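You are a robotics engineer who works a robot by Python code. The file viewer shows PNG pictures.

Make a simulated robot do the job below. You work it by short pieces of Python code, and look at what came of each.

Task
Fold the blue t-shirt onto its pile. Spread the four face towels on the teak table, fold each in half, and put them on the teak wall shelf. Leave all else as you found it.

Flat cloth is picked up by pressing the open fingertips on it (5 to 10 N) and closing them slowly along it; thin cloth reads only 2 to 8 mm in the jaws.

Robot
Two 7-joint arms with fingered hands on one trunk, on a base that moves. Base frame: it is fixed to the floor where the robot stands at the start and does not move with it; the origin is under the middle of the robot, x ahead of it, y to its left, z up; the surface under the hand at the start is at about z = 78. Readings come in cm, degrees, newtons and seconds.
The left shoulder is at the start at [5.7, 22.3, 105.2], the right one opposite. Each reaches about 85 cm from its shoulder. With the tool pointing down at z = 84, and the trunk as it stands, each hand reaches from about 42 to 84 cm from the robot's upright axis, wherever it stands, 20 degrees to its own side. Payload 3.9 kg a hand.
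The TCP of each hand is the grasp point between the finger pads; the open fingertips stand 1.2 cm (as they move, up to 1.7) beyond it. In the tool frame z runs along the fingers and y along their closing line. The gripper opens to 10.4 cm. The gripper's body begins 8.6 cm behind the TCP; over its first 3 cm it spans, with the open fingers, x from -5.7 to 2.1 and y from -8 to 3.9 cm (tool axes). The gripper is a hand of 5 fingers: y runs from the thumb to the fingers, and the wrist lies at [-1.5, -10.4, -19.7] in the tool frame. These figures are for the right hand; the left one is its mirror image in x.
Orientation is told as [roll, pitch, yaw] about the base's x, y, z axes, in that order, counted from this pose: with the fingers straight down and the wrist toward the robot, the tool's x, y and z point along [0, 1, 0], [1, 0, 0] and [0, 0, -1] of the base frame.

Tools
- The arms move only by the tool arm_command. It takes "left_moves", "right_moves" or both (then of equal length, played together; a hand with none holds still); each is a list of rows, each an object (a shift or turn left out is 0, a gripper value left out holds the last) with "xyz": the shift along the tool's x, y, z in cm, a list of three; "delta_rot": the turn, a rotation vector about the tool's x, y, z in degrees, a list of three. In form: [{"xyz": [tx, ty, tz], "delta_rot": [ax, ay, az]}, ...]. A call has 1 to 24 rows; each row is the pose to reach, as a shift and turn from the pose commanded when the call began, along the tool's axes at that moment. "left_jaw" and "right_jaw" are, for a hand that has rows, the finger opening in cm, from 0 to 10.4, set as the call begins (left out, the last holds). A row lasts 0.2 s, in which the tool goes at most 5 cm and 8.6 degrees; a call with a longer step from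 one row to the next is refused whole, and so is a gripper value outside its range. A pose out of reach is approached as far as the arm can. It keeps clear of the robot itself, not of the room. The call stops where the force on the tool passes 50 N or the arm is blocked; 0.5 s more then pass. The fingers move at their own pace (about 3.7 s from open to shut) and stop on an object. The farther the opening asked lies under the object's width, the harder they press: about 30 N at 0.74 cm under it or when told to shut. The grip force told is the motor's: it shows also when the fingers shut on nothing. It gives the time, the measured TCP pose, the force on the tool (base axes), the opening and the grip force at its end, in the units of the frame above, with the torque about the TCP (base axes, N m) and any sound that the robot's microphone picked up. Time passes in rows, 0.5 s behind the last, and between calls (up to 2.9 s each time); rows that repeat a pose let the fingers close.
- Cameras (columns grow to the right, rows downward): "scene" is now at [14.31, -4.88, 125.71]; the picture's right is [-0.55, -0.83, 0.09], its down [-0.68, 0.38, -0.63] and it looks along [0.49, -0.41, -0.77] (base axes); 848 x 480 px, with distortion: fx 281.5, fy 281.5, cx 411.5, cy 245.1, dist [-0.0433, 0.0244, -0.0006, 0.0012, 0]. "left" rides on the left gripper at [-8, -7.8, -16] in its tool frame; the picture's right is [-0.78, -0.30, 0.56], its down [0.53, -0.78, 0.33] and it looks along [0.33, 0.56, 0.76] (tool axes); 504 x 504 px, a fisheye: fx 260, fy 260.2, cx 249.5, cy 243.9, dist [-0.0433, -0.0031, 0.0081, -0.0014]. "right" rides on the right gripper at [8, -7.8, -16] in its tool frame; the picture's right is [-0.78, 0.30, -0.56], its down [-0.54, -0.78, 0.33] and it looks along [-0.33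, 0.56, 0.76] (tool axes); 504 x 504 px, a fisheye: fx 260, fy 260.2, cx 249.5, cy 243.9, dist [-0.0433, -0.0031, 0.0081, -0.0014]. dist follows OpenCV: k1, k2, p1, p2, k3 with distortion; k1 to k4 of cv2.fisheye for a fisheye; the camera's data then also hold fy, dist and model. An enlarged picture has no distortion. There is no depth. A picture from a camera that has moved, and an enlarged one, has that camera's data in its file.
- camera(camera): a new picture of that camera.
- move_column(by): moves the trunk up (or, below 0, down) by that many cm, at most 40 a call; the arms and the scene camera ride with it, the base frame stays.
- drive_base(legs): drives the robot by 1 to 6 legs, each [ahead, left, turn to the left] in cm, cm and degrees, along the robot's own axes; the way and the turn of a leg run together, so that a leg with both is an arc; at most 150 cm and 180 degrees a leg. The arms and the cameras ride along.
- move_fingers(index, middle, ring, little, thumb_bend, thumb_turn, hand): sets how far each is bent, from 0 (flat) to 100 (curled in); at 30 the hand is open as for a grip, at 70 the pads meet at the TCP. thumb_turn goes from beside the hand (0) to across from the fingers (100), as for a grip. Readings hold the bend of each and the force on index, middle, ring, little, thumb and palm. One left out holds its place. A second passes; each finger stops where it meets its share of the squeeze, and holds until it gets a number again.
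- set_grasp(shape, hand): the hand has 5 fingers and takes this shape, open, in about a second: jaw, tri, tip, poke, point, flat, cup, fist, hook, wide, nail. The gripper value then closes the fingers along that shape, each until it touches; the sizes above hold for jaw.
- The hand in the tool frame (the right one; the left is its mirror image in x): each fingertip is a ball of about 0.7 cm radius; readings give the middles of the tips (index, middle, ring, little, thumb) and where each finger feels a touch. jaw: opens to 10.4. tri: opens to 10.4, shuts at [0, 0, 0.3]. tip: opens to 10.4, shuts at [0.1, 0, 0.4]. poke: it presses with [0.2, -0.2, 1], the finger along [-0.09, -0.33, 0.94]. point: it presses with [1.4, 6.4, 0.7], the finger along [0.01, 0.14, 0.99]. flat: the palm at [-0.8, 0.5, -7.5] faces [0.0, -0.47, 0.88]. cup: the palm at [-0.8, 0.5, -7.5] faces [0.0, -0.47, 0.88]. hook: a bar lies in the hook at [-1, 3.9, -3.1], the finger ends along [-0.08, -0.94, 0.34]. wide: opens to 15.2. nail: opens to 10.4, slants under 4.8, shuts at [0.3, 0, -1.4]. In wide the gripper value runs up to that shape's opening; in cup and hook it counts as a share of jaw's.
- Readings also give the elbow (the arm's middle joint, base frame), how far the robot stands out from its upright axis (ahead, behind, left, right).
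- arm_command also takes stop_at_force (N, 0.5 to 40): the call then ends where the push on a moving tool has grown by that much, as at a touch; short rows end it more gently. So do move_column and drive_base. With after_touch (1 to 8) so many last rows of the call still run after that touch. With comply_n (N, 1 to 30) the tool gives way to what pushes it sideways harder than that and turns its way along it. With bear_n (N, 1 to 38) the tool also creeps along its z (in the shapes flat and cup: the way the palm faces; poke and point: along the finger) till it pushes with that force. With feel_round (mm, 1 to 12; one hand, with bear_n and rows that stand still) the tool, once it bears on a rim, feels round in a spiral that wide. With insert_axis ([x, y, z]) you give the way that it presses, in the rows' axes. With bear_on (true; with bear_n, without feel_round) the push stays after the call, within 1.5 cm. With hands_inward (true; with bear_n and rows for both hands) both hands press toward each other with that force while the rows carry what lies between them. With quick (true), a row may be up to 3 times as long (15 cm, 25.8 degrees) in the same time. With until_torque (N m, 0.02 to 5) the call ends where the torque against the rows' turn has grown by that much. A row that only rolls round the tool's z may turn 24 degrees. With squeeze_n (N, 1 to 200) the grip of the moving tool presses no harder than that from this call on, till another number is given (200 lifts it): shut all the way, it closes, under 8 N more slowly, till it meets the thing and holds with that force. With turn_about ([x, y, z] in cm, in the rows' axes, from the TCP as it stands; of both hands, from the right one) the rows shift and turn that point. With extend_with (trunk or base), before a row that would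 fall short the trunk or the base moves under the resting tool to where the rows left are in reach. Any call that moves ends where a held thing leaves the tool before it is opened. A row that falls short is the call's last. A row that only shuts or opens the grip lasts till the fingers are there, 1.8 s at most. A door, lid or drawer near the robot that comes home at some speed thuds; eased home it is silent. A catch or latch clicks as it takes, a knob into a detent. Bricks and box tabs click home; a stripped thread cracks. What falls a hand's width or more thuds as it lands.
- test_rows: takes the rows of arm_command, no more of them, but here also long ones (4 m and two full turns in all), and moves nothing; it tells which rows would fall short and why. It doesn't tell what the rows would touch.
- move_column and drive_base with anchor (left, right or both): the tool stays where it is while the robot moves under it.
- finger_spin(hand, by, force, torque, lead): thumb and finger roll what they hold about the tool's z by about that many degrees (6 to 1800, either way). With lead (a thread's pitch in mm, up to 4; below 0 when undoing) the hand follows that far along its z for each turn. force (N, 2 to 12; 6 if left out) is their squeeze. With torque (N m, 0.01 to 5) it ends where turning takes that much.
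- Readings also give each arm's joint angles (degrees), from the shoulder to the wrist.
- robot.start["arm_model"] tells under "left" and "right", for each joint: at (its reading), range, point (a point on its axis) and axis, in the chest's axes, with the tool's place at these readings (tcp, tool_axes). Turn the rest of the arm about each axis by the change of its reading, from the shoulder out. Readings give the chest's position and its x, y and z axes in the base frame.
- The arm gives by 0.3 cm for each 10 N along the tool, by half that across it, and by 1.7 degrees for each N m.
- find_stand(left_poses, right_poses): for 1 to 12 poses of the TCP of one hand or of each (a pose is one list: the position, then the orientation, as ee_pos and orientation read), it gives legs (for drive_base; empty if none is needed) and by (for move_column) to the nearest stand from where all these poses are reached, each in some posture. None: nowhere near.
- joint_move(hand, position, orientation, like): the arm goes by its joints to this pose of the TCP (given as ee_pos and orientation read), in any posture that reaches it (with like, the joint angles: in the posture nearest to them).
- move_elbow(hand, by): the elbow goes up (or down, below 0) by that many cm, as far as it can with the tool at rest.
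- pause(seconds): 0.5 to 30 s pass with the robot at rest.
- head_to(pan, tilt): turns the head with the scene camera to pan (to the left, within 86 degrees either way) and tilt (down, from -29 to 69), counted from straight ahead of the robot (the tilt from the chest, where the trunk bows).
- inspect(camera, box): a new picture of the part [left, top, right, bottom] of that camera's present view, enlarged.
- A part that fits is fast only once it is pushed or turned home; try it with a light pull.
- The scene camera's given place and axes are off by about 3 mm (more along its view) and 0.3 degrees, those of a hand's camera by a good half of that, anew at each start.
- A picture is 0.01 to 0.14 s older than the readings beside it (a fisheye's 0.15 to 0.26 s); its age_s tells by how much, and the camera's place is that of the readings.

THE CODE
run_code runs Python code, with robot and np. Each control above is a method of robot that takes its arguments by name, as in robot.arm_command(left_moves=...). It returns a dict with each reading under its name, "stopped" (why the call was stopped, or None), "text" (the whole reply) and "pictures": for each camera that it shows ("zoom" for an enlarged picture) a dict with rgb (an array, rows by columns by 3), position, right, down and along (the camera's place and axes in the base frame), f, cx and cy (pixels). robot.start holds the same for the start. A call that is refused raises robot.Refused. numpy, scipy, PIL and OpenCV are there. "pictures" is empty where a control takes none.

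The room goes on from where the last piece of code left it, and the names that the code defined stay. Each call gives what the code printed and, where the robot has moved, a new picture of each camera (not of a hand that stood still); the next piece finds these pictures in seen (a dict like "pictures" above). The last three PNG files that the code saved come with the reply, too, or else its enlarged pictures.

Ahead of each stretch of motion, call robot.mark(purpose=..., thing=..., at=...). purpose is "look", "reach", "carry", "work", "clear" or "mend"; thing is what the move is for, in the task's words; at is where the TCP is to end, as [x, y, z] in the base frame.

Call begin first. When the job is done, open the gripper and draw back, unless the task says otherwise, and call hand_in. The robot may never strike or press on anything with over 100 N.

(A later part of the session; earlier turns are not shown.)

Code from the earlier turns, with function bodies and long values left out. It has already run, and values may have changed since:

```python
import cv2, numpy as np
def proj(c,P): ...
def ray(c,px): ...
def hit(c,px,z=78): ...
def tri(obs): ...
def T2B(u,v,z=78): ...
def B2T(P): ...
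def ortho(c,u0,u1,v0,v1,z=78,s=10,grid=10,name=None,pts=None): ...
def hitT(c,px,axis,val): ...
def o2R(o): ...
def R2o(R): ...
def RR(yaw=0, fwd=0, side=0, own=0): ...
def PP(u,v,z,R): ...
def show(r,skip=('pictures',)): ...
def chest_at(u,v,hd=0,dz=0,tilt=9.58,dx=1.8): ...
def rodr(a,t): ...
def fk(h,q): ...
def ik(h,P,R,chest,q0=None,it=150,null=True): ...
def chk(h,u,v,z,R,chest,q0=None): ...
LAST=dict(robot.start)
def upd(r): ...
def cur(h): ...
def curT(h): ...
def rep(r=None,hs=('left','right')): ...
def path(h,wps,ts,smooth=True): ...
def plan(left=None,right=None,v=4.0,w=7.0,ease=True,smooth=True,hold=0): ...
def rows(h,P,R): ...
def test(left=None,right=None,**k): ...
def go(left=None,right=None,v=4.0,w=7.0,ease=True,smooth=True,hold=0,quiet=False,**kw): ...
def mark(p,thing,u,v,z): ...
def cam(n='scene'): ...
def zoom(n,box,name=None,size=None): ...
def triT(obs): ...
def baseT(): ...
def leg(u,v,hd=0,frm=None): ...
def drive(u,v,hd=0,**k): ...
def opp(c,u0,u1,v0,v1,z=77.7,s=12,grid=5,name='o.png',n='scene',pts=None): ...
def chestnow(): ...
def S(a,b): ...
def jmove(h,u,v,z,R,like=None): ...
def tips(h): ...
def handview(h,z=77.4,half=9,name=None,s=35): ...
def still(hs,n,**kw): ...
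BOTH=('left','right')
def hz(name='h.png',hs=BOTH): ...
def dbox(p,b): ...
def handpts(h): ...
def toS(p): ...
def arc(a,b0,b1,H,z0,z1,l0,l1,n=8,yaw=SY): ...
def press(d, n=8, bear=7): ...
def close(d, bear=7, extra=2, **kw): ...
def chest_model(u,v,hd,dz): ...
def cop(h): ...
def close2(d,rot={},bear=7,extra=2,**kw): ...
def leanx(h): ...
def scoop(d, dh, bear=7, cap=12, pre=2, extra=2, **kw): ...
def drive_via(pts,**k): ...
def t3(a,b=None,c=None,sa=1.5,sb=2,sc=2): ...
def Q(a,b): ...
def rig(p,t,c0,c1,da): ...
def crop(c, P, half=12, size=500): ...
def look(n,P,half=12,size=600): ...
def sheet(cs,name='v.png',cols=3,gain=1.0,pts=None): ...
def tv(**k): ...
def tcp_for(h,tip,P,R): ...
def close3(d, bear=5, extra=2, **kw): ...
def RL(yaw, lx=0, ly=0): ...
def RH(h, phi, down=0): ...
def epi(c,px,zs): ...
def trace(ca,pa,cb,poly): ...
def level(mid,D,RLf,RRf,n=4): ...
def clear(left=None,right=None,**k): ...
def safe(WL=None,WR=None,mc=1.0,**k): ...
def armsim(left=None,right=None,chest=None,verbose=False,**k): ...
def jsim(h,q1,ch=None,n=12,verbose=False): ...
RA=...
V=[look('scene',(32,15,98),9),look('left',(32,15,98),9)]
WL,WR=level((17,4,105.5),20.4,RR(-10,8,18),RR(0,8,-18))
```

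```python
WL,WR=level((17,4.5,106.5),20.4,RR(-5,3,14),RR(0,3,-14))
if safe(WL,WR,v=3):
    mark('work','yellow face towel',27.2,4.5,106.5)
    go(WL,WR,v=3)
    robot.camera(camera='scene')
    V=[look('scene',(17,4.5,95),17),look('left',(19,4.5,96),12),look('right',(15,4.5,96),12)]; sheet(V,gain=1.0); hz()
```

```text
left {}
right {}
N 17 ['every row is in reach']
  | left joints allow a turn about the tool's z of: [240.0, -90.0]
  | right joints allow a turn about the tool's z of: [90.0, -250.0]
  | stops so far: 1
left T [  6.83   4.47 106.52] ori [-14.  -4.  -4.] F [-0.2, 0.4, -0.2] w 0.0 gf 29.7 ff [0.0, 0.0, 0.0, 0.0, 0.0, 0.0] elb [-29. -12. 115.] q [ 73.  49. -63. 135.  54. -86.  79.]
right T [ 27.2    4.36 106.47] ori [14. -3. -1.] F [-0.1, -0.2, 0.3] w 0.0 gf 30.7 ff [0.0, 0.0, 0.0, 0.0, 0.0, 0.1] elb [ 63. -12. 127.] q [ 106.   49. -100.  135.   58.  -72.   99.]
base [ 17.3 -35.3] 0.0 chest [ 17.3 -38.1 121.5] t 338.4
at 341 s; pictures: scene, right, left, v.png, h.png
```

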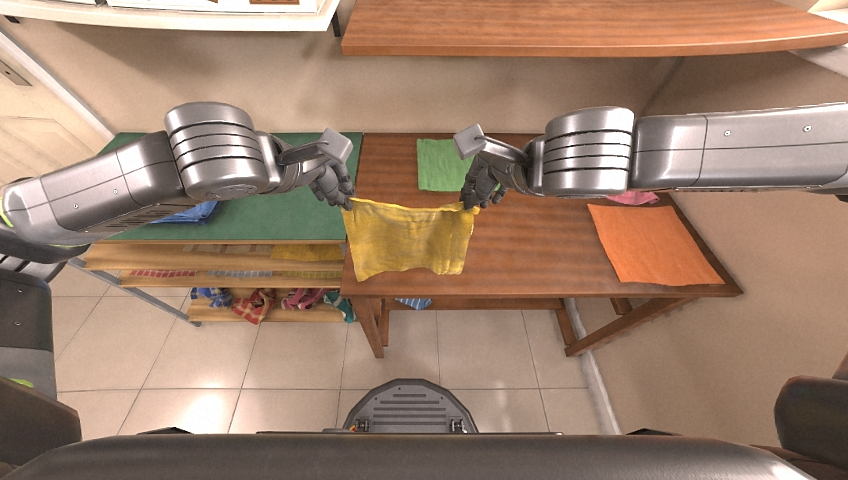

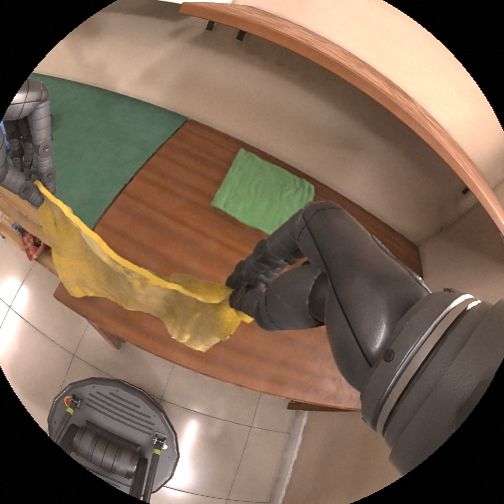

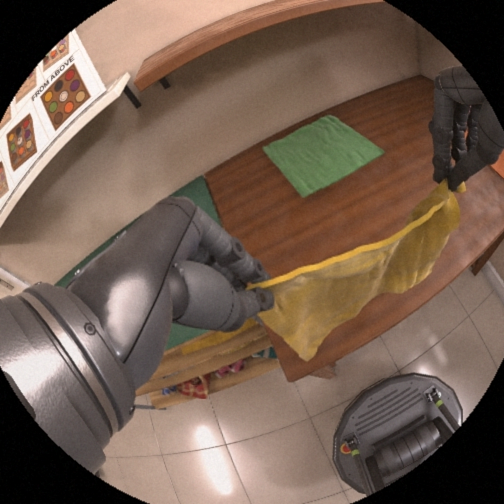

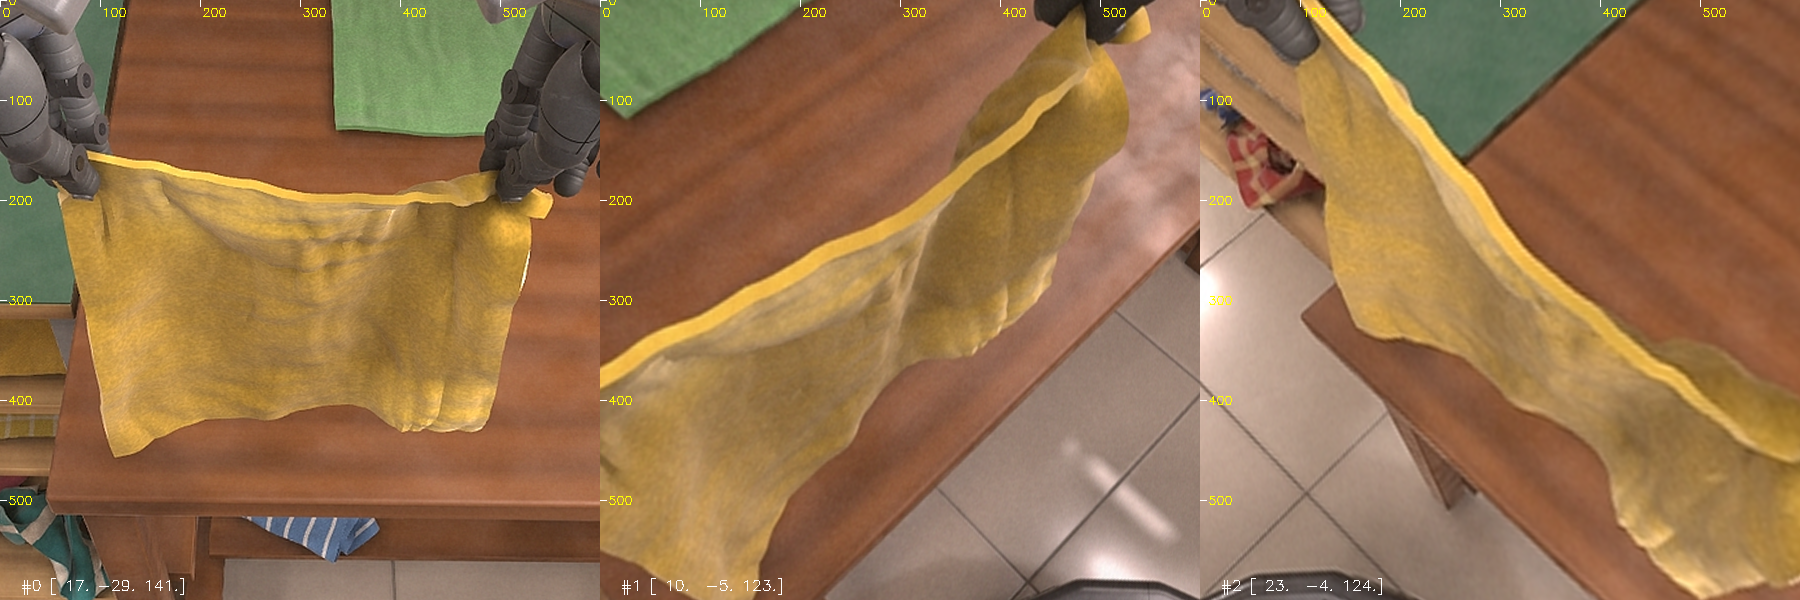

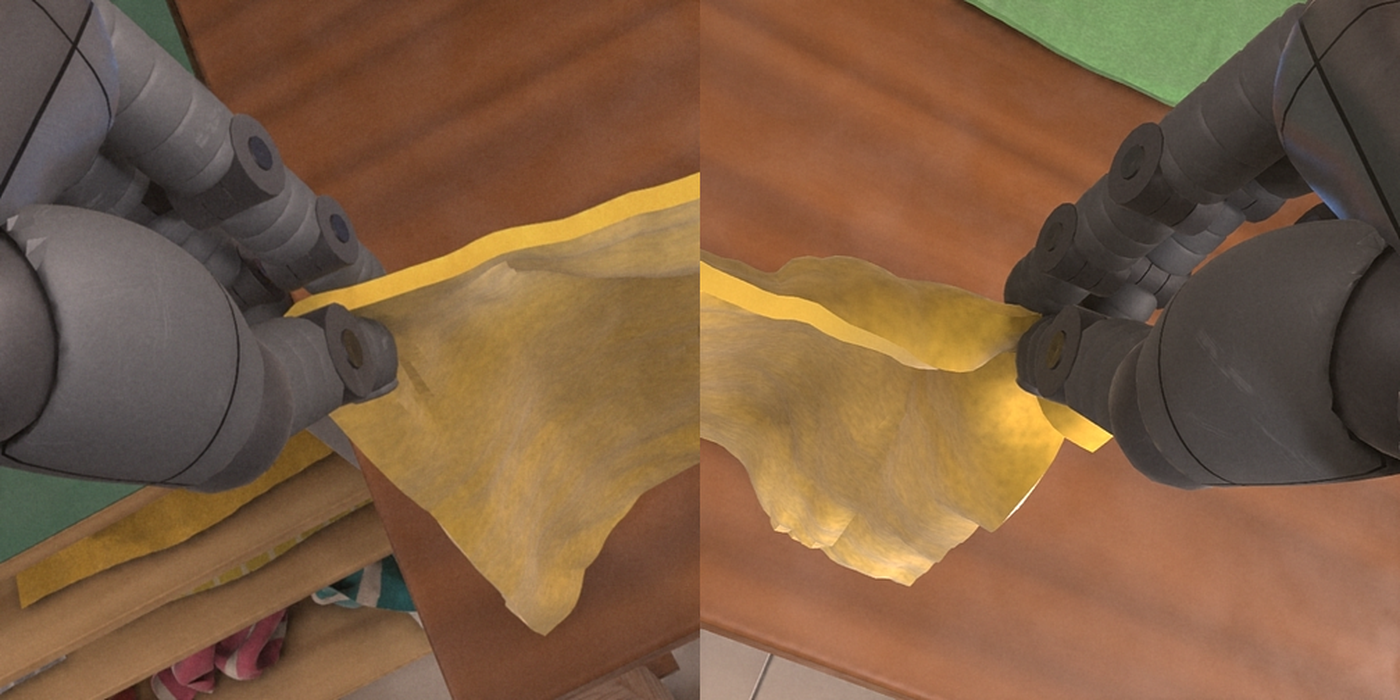

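```python
prof=[(4.6,102.8),(6.6,100.7),(10.6,98.3),(16.4,93),(22.8,86.6),(27.7,82.5),(29.4,81.0)]
Ds=np.linspace(20.6,21.1,len(prof))
WL=[[17-D/2,v,z,RR(-5,3,14)] for (v,z),D in zip(prof,Ds)]; WR=[[17+D/2,v,z,RR(0,3,-14)] for (v,z),D in zip(prof,Ds)]
a=armsim(WL,WR,v=2.5)
if a>2 and safe(WL,WR,v=2.5):
    mark('work','yellow face towel',27.5,29.4,81)
    go(WL,WR,v=2.5)
    c=cam(); opp(c,-5,55,-3,45,z=78.3,s=16); hz()
```

```text
left arm {} end elb [-16.  -7. 106.] q [ 61.  23. -76.  58.  49. -36.  45.] marg 46
right arm {} end elb [ 49.  -4. 114.] q [  78.   20. -112.   58.   57.  -26.   73.] marg 35
left {}
right {}
N 17 ['every row is in reach']
  | left joints allow a turn about the tool's z of: [10.0, -70.0]
  | right joints allow a turn about the tool's z of: [70.0, -10.0]
  | stops so far: 1
left T [ 6.61 29.45 81.06] ori [-14.  -4.  -4.] F [-0.2, 0.5, 0.2] w 0.0 gf 29.9 ff [0.0, 0.0, 0.1, 0.0, 0.0, 0.0] elb [-16.  -7. 106.] q [ 61.  23. -75.  59.  48. -37.  45.]
right T [27.5  29.43 80.98] ori [14. -3. -1.] F [-0.1, -0.1, 0.5] w 0.0 gf 29.1 ff [0.0, 0.0, 0.1, 0.0, 0.0, 0.0] elb [ 49.  -4. 114.] q [  78.   20. -111.   59.   55.  -27.   74.]
base [ 17.3 -35.3] 0.0 chest [ 17.3 -37.9 121.5] t 344.4
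at 345 s; pictures: scene, right, left, o.png, h.png
```

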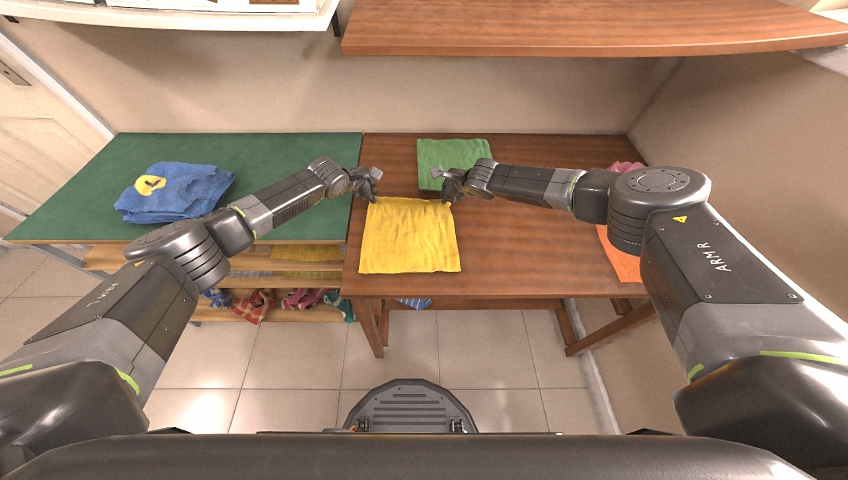

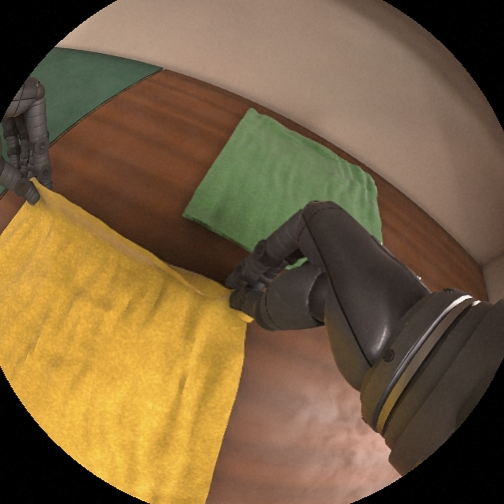

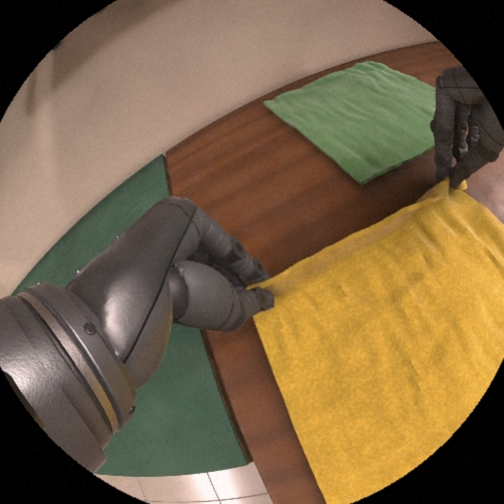

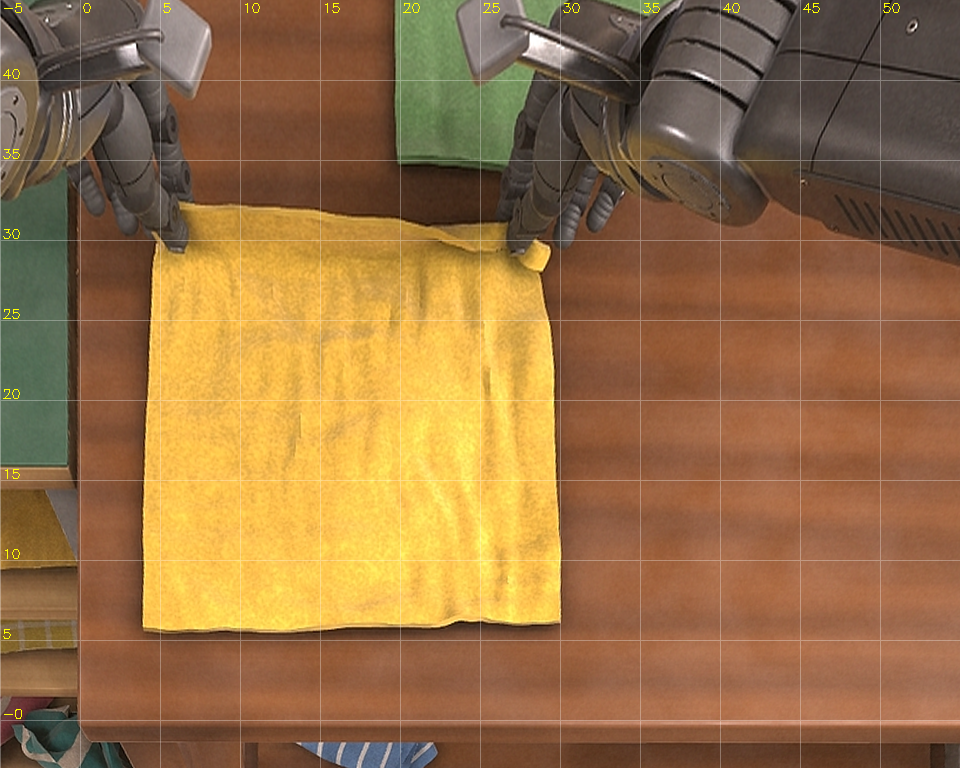

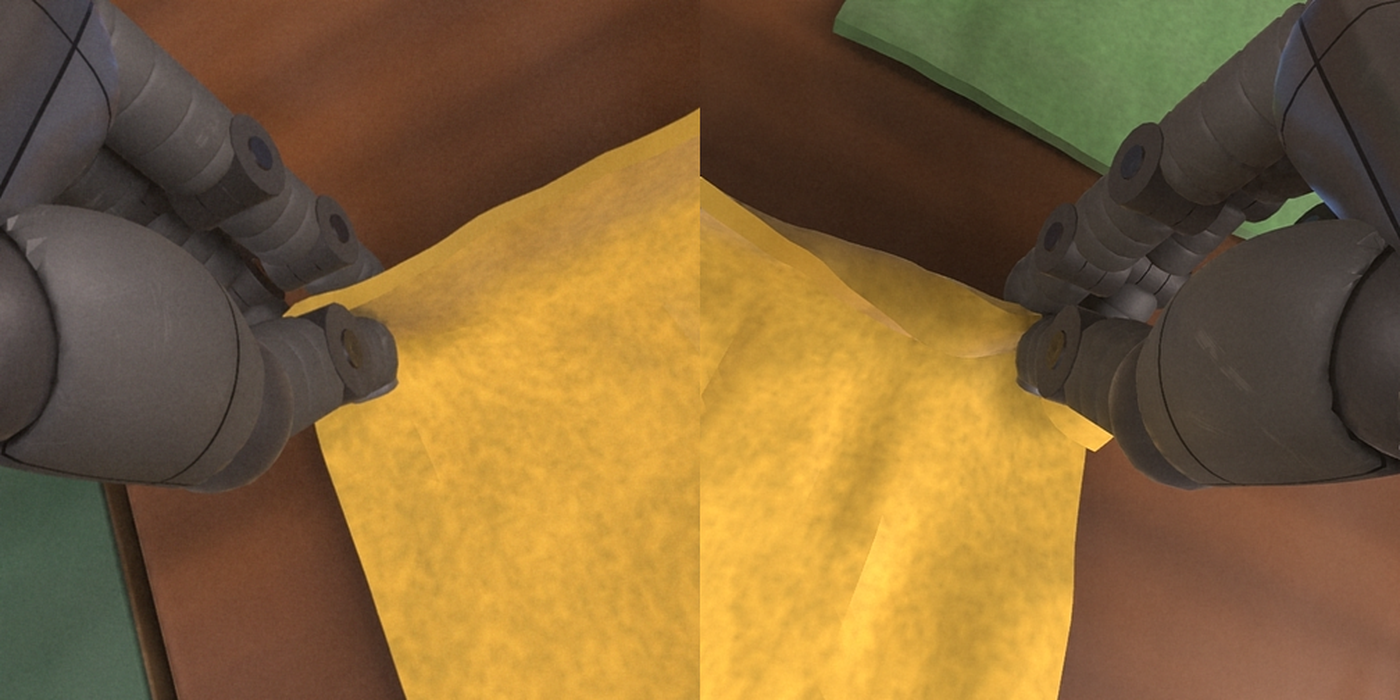

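```python
Rl,Rr=cur('left')[1],cur('right')[1]
WL=[[6.0,31.5,80.7,Rl],[4.5,34,81,Rl],[2,33,86,RR(-8,8,14)],[1,24,92,RR(-10,15,14)],[1,14,94,RR(-10,20,14)]]
WR=[[28,31.6,80.8,Rr],[29.8,34.2,81.2,Rr],[33.5,33.5,85,RR(0,8,-10)],[40,27,88,RR(5,12,-5)],[46,21,88,RR(10,12,0)]]
a=armsim(WL,WR,v=2.5); b=safe(WL,WR,v=2.5); print(a,b)
if a>1 and b:
    mark('clear','yellow face towel',46,21,88)
    still(BOTH,3,left_jaw=2.6,right_jaw=2.6)
    go(WL,WR,v=2.5)
c=cam(); opp(c,-5,55,-3,45,z=78.3,s=16); print(LAST['stands out'])
```

```text
left arm {} end elb [-31. -19. 108.] q [ 48.  56. -66. 121.  14. -52.  74.] marg 23
right arm {} end elb [ 65. -14. 120.] q [  90.   55. -118.   96.   29.  -30.   75.] marg 29
left {}
right {}
N 15 ['every row is in reach']
13.3 True
  | left joints allow a turn about the tool's z of: [10.0, -70.0]
  | right joints allow a turn about the tool's z of: [70.0, -10.0]
  | stops so far: 1
left T [ 6.56 29.42 81.04] ori [-14.  -4.  -4.] F [0.0, 0.5, 0.0] w 2.71 gf 0.1 ff [0.0, 0.0, 0.0, 0.1, 0.0, 0.0] elb [-16.  -7. 106.] q [ 61.  23. -75.  59.  48. -37.  45.]
right T [27.59 29.43 80.95] ori [14. -3. -1.] F [-0.1, -0.1, 0.3] w 2.76 gf 0.0 ff [0.0, 0.0, 0.1, 0.0, 0.0, 0.0] elb [ 49.  -4. 114.] q [  78.   20. -111.   59.   55.  -27.   74.]
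base [ 17.3 -35.3] 0.0 chest [ 17.3 -37.9 121.5] t 346.1
  | left joints allow a turn about the tool's z of: [40.0, -110.0]
  | right joints allow a turn about the tool's z of: [160.0, -20.0]
  | stops so far: 1
left T [ 0.94 13.98 94.02] ori [-11. -22.  -6.] F [0.4, 1.1, -0.2] w 2.71 gf 0.1 ff [0.0, 0.0, 0.0, 0.0, 0.1, 0.0] elb [-31. -19. 108.] q [ 47.  56. -65. 121.  14. -52.  73.]
right T [45.98 20.9  87.97] ori [ -2. -12.  10.] F [-0.2, -0.3, 0.6] w 2.76 gf 0.0 ff [0.0, 0.0, 0.0, 0.0, 0.1, 0.0] elb [ 66. -14. 120.] q [  89.   55. -118.   96.   29.  -30.   74.]
base [ 17.3 -35.3] 0.0 chest [ 17.4 -38.1 121.4] t 349.7
[62.0, 35.0, 56.0, 56.0]
at 350 s; pictures: scene, right, left, o.png
```

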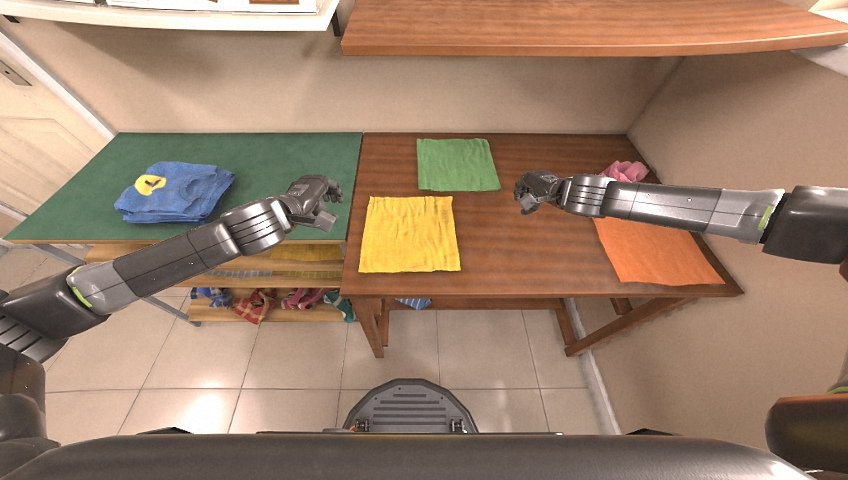

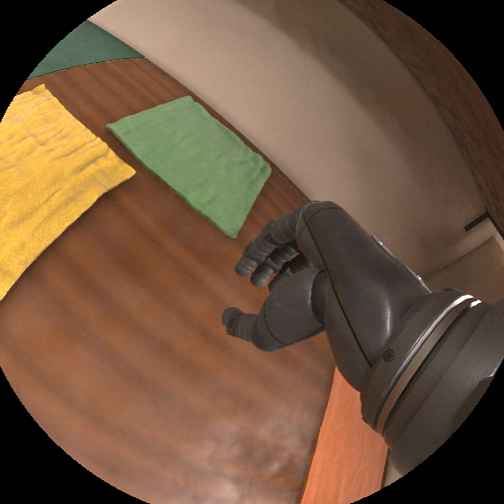

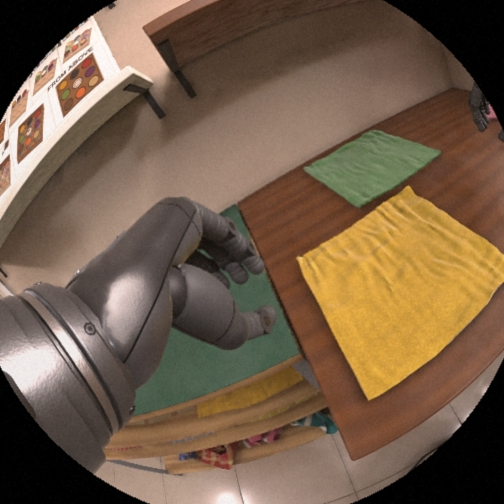

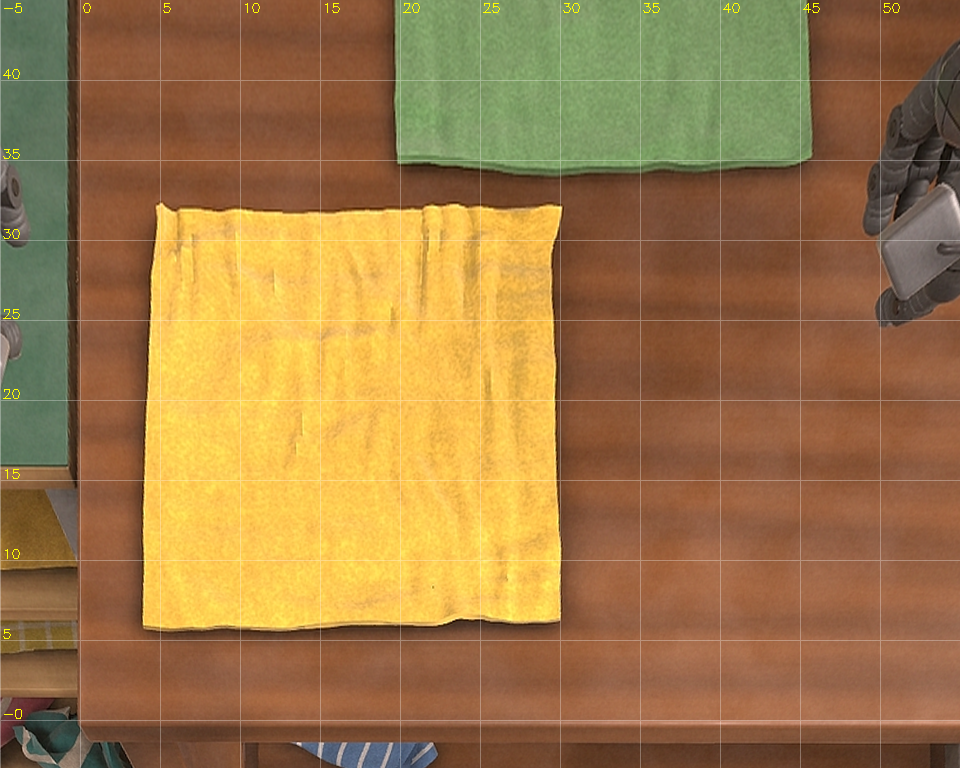

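```python
mark('reach','pink face towel',76.5,38,79.5)
drive(35,-20,0)
P=(78,38,80); V=[look('scene',P,9),look('left',P,9),look('right',P,9)]; sheet(V,gain=1.2)
s=chk('right',76.5,38.5,84,RL(38,0,0),chestnow(),[70,25,-50,50,50,-60,20]); s=chk('right',76.5,38.5,79.4,RL(38,0,0),chestnow(),s['q'])
```

```text
| stops so far: 1
left T [18.49 29.24 93.96] ori [-11. -22.  -6.] F [0.1, 1.1, 0.0] w 2.71 gf 0.2 ff [0.0, 0.0, 0.0, 0.0, 0.0, 0.0] elb [-14.  -4. 108.] q [ 47.  56. -65. 121.  14. -52.  73.]
right T [63.5  36.23 87.9 ] ori [ -2. -11.  10.] F [0.1, -0.1, 0.8] w 2.76 gf 0.0 ff [0.0, 0.0, 0.1, 0.1, 0.0, 0.1] elb [ 83.   1. 120.] q [  90.   55. -118.   96.   30.  -30.   74.]
base [ 35.  -20.4] -0.1 chest [ 35.  -22.8 121.4] t 351.9
right (76.5, 38.5, 84) err 0.0 0.0 q [ 49.  39. -26.  46.  74. -66. -56.] elb [ 77.   2. 105.] wr [ 84.  31. 104.] marg 44
right (76.5, 38.5, 79.4) err 0.0 0.0 q [ 49.  33. -19.  36.  69. -64. -64.] elb [ 75.   3. 104.] wr [84. 31. 99.] marg 34
at 352 s; pictures: scene, right, left, v.png
```

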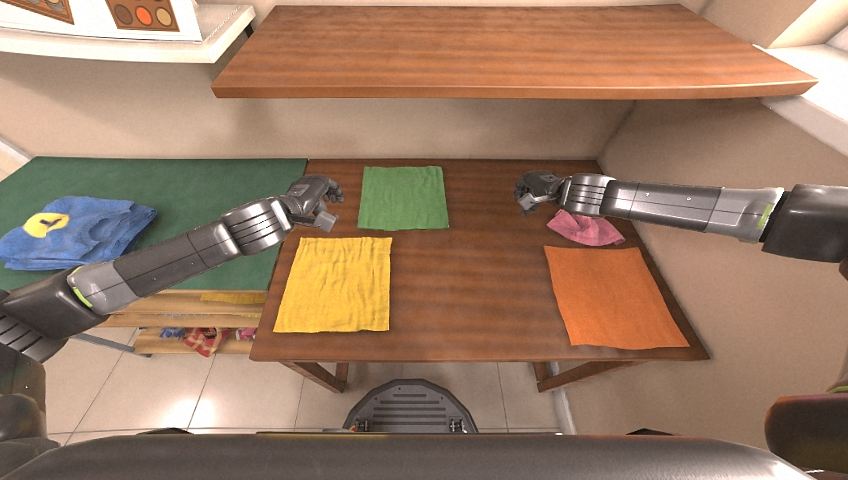

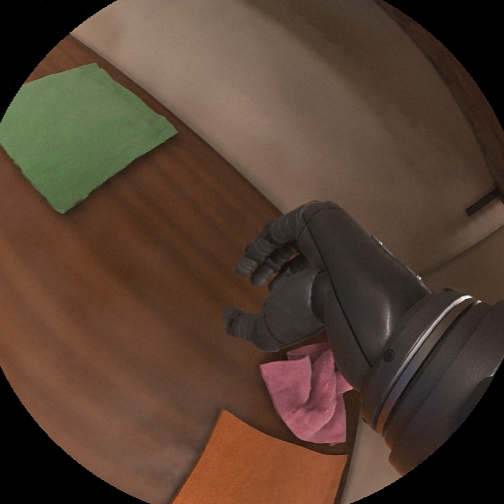

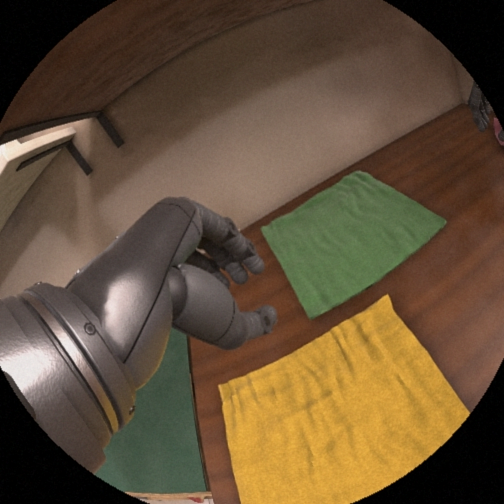

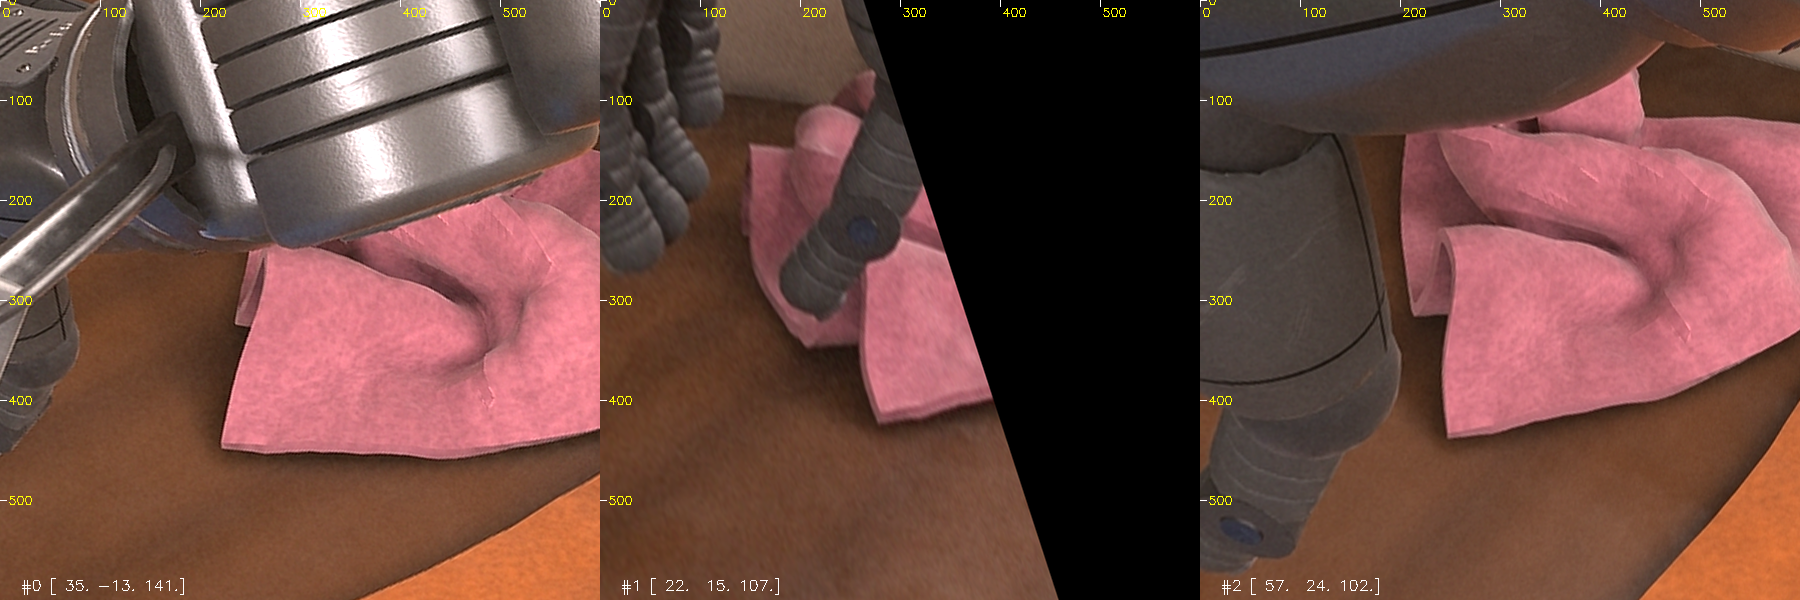

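```python
print('C',tv(v0=(222,446),v1=(278,422),v2=(248,436)))
print('top',tv(v0=(265,250),v2=(248,229)))
print('low',tv(v0=(238,324),v1=(208,345),v2=(214,315)))
trace(V[2],[(244,390),(248,340),(253,290),(254,255)],V[0],[(222,446),(233,385),(246,335),(260,290),(266,255)])
print([hitT(V[2],p,2,78.5).round(1) for p in ((248,436),(350,420),(450,400))])
```

```text
C (array([74. , 37. , 77.8]), array([16.2,  5.6, 11.5]))
top (array([77.5, 39.2, 82. ]), array([14.5, 14.9]))
low (array([77.5, 40.7, 78.1]), array([17.6,  6.5, 10.9]))
(244, 390) (array([76.1, 38.8, 77.3]), array([0.3, 0.3]))
(248, 340) (array([77. , 39.2, 78.5]), array([0., 0.]))
(253, 290) (array([77.8, 39.6, 79.8]), array([0.3, 0.3]))
(254, 255) (array([77.9, 39.6, 80.9]), array([4.1, 4. ]))
[array([73.8, 37. , 78.5]), array([75.9, 34.9, 78.5]), array([78.1, 32.9, 78.5])]
at 352 s; pictures: none, as the robot has not moved
```

```python
RC=RL(33,-3,3)
s=chk('right',75.8,37.7,83.8,RC,chestnow(),[70,25,-50,50,50,-60,20])
W=[[70,38.3,87,RL(22,0,2)],[75.8,37.7,83.8,RC]]
a=armsim(None,W); b=safe(None,W)
if jsim('right',s['q'],verbose=True)>2:
    jmove('right',75.8,37.7,83.8,RC,like=s['q'])
handview('right',z=78.8,name='o.png'); V=[look('right',(76,38,80),7),look('scene',(76,38,80),7)]; sheet(V,gain=1.2)
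print(tips('right').round(1))
```

```text
right (75.8, 37.7, 83.8) err 0.0 0.0 q [ 46.  43. -33.  57.  71. -61. -41.] elb [ 79.  -0. 105.] wr [ 81.  30. 104.] marg 54
right arm {'teak': (4.1, 2, 0.75)} end elb [ 81.   3. 117.] q [  81.   51. -110.   57.  125.  -34.  -46.] marg 37
right {'teak': (3.2, 'wrist')}
N 5 ['every row is in reach']
0.0 [63.5 36.2 88.1] [ 83.   1. 120.] [ 67.  22. 105.]
0.08 [64.1 38.2 89. ] [ 82.   2. 119.] [ 66.  24. 106.]
0.17 [64.8 39.9 89.8] [ 82.   2. 118.] [ 66.  26. 107.]
0.25 [65.7 41.1 90.4] [ 82.   2. 117.] [ 67.  27. 108.]
0.33 [66.7 42.  90.7] [ 81.   2. 115.] [ 67.  28. 108.]
0.42 [67.9 42.5 90.7] [ 81.   3. 114.] [ 68.  29. 109.]
0.5 [69.1 42.7 90.5] [ 81.   2. 113.] [ 69.  30. 109.]
0.58 [70.3 42.6 89.9] [ 80.   2. 112.] [ 70.  31. 109.]
0.67 [71.5 42.1 89.1] [ 80.   2. 110.] [ 72.  31. 109.]
0.75 [72.7 41.4 88.1] [ 80.   2. 109.] [ 74.  32. 108.]
0.83 [73.8 40.4 86.8] [ 79.   1. 108.] [ 76.  31. 107.]
0.92 [74.9 39.1 85.4] [ 79.   1. 107.] [ 79.  31. 106.]
1.0 [75.8 37.7 83.8] [ 79.  -0. 105.] [ 81.  30. 104.]
right jsim {'teak': (0.8, 'wrist', np.float64(0.5)), 'table': (3.8, 'tcp', np.float64(1.0))}
[[62.6 38.2 87.9]
 [64.2 38.4 87.9]
 [65.9 38.7 88.3]
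 [67.3 38.9 89.8]
 [63.9 34.3 87.2]]
at 352 s; pictures: scene, o.png, v.png
```

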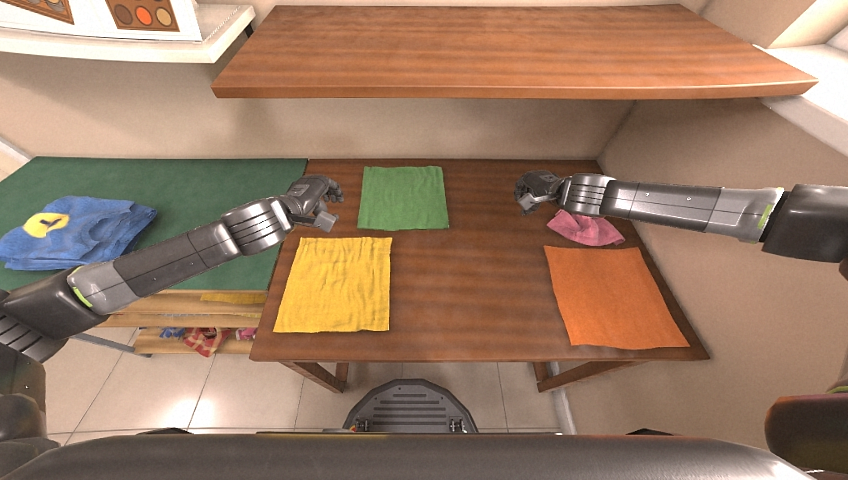

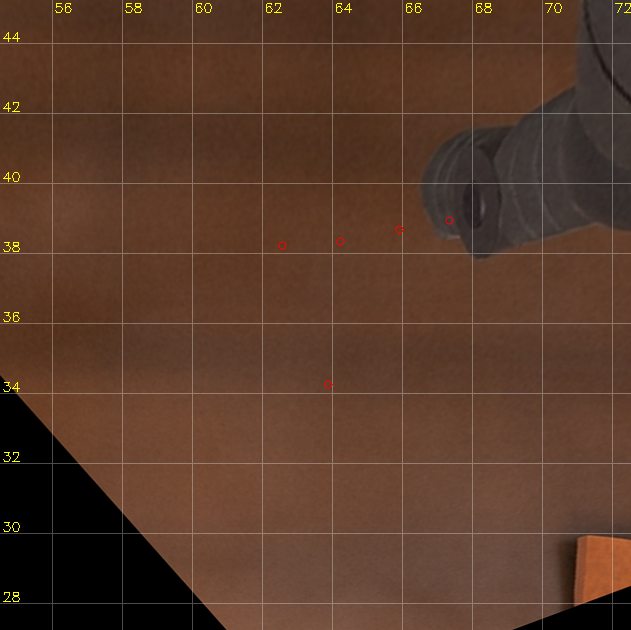

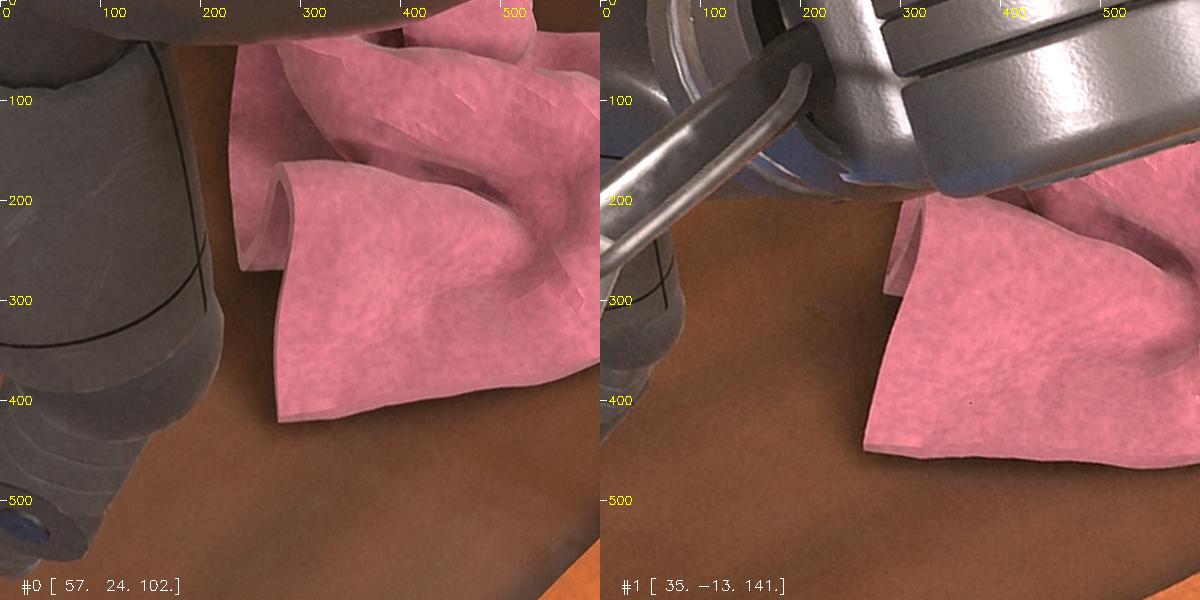

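```python
W=[[70,38.3,86,RL(22,0,2)],[75.8,37.7,83.8,RC]]
if armsim(None,W)>2 and safe(None,W): go(None,W,v=3)
handview('right',z=78.8,name='o.png'); V=[look('right',(76,38,80),7),look('scene',(76,38,80),7)]; sheet(V,gain=1.2)
print(tips('right').round(1))
```

```text
right arm {'teak': (0.2, 3, 0.75)} end elb [ 79.   6. 122.] q [  96.   43. -145.   57.  -12.   27.  112.] marg 2
[[62.6 38.2 87.9]
 [64.2 38.4 87.9]
 [65.9 38.7 88.3]
 [67.3 38.9 89.8]
 [63.9 34.3 87.2]]
at 352 s; pictures: o.png, v.png
```

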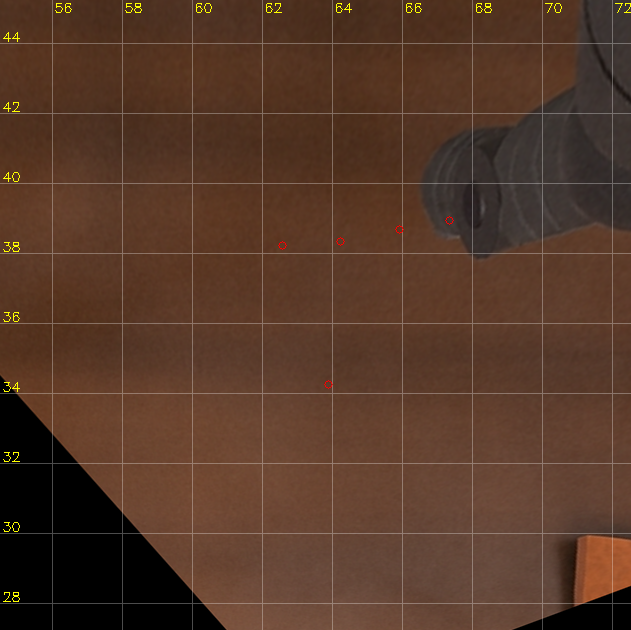

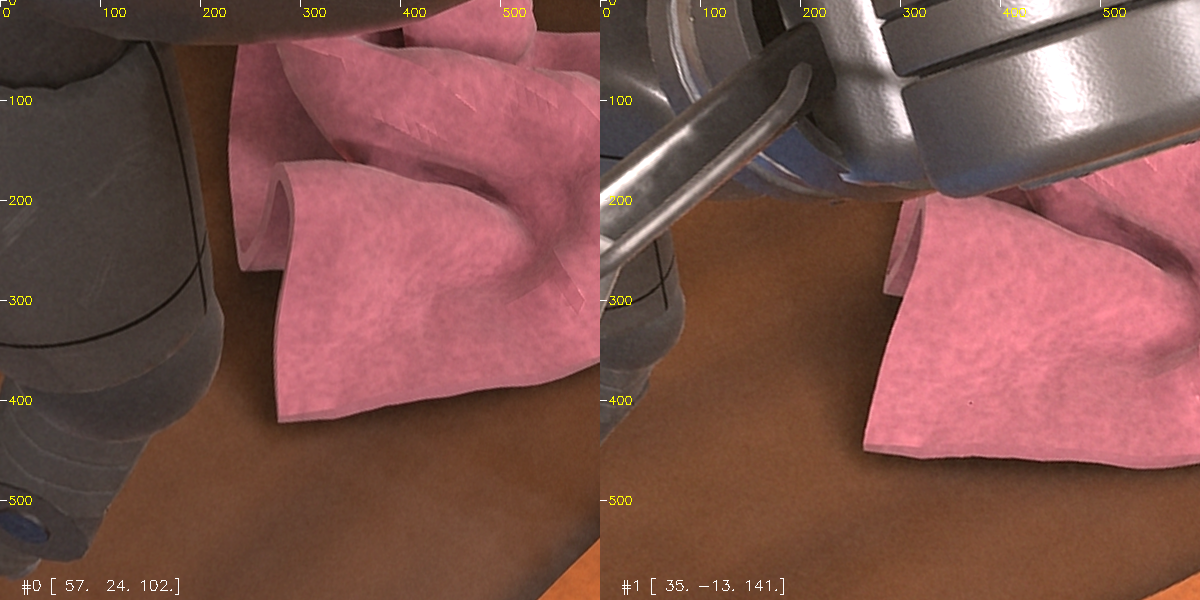

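```python
for q0 in ([55,45,-52,57,82,-53,-42],[62,47,-66,57,92,-47,-43],[70,50,-85,57,106,-40,-45]):
  for z in (83.8,82.8):
    s=ik('right',T2B(75.8,37.7,z),RC,chestnow(),q0,null=False); print(z,s['q'].round(0),s['elbow'].round(0),end=' '); jsim('right',s['q'])
for z in (83,):
    print('via lower first'); W=[[68,37,83.5,RR(18,8,0)]]; armsim(None,W)
```

```text
83.8 [ 53.  48. -51.  57.  83. -54. -39.] [ 80.   0. 108.] right jsim {'teak': (2.5, 'wrist', np.float64(0.5)), 'table': (3.8, 'tcp', np.float64(1.0))}
82.8 [ 52.  47. -51.  56.  84. -53. -40.] [ 80.   0. 108.] right jsim {'teak': (2.8, 'wrist', np.float64(0.5)), 'table': (2.8, 'tcp', np.float64(1.0))}
83.8 [ 60.  51. -66.  57.  93. -48. -39.] [ 81.   0. 111.] right jsim {'teak': (3.5, 'wrist', np.float64(0.5)), 'table': (3.8, 'tcp', np.float64(1.0))}
82.8 [ 59.  50. -66.  56.  93. -48. -40.] [ 81.   1. 110.] right jsim {'teak': (3.9, 'wrist', np.float64(0.5)), 'table': (2.8, 'tcp', np.float64(1.0))}
83.8 [ 70.  52. -86.  57. 106. -42. -41.] [ 82.   1. 114.] right jsim {'teak': (4.5, 'wrist', np.float64(0.5)), 'table': (3.8, 'tcp', np.float64(1.0))}
82.8 [ 68.  51. -86.  56. 107. -41. -42.] [ 81.   1. 113.] right jsim {'teak': (4.9, 'wrist', np.float64(0.42)), 'table': (2.8, 'tcp', np.float64(1.0))}
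via lower first
right arm {} end elb [ 81.   3. 121.] q [  93.   50. -133.   81.   44.  -10.   59.] marg 14
at 352 s; pictures: none, as the robot has not moved
```

```python
s=ik('right',T2B(75.8,37.7,83.6),RC,chestnow(),[62,47,-66,57,92,-47,-43],null=False)
if jsim('right',s['q'])>2: jmove('right',75.8,37.7,83.6,RC,like=s['q'])
handview('right',z=78.8,name='o.png'); V=[look('right',(76,38,80),7),look('scene',(76,38,80),7)]; sheet(V,gain=1.2)
print(tips('right').round(1))
```

```text
right jsim {'teak': (3.6, 'wrist', np.float64(0.5)), 'table': (3.6, 'tcp', np.float64(1.0))}
  | stops so far: 1
right T [75.84 37.67 83.57] ori [-3.  3. 33.] F [-0.1, 0.1, 0.6] w 2.76 gf 0.0 ff [0.0, 0.0, 0.0, 0.1, 0.0, 0.0] elb [ 81.   0. 110.] q [ 58.  50. -63.  57.  91. -49. -39.]
base [ 35.  -20.4] -0.1 chest [ 34.9 -22.8 121.4] t 354.7
[[74.2 39.1 83. ]
 [75.7 39.9 83.2]
 [77.1 40.9 83.5]
 [78.1 42.  85. ]
 [77.  35.9 83.4]]
at 355 s; pictures: scene, right, o.png, v.png
```

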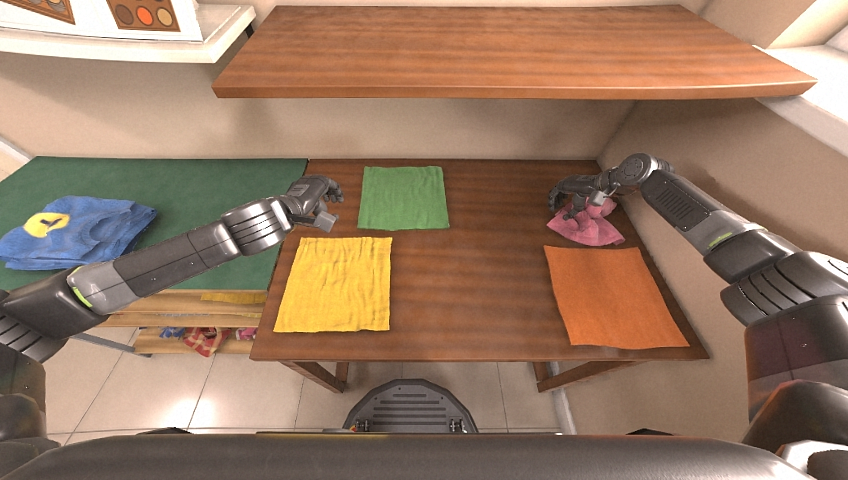

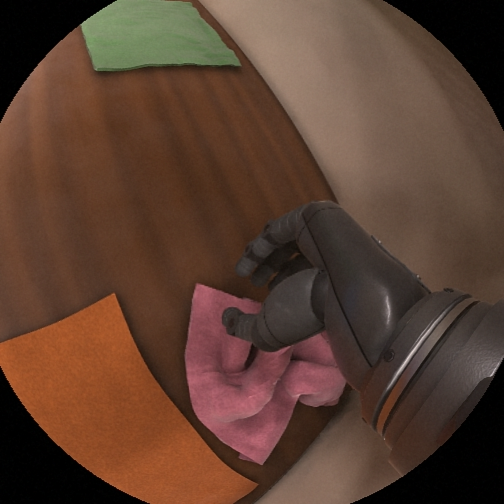

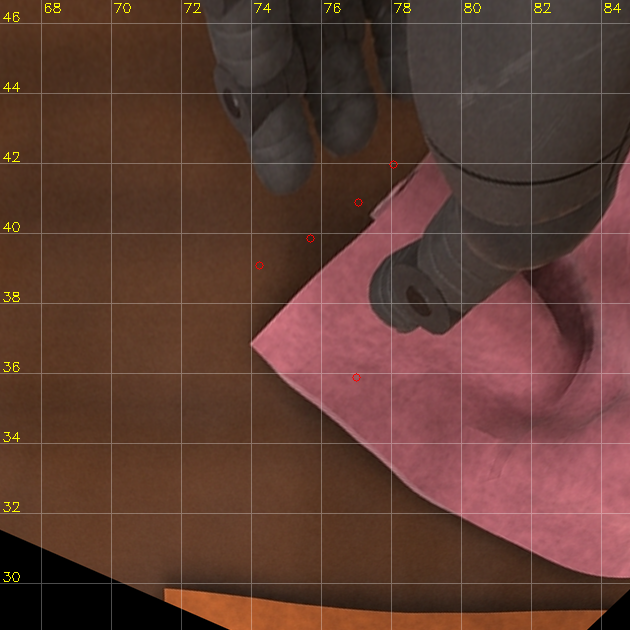

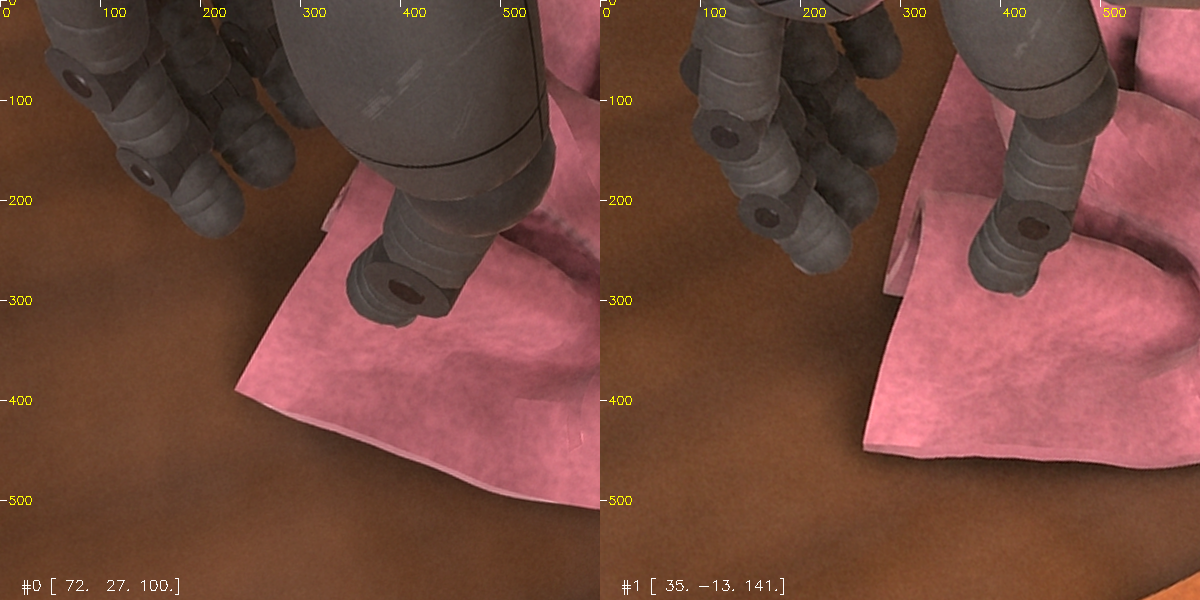

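```python
go(None,[[76.15,37.55,80.5,RC]],v=2,quiet=True)
press({'right':[0,0]},8,7)
print(tips('right').round(2)); hz('h2.png',('right',))
close({'right':-1})
hz('h.png',('right',)); V=[look('scene',(77,36.5,80),7),look('right',(77,36.5,80),7)]; sheet(V,gain=1.2)
```

```text
| right joints allow a turn about the tool's z of: [130.0, -20.0]
  | stops so far: 1
right T [76.14 37.74 79.43] ori [-3.  3. 33.] F [-0.2, -1.2, 7.7] w 2.62 gf 0.1 ff [4.9, 0.0, 0.0, 0.0, 0.0, 0.0] elb [ 80.   1. 108.] q [ 55.  46. -61.  50.  93. -46. -46.]
base [ 35.  -20.4] -0.1 chest [ 34.9 -22.9 121.4] t 358.0
[[74.65 38.99 78.89]
 [76.   39.94 79.02]
 [77.38 40.97 79.41]
 [78.38 42.05 80.86]
 [77.3  35.92 79.16]]
  | right joints allow a turn about the tool's z of: [140.0, -20.0]
  | stops so far: 1
right T [76.99 36.48 79.41] ori [-3.  3. 33.] F [-1.0, -0.9, 6.3] w 0.0 gf 29.5 ff [0.1, 0.1, 0.0, 0.0, 0.0, 0.1] elb [ 81.  -0. 108.] q [ 53.  49. -61.  53.  93. -46. -45.]
base [ 35.  -20.4] -0.1 chest [ 34.9 -23.  121.4] t 360.0
at 360 s; pictures: scene, right, h2.png, h.png, v.png
```

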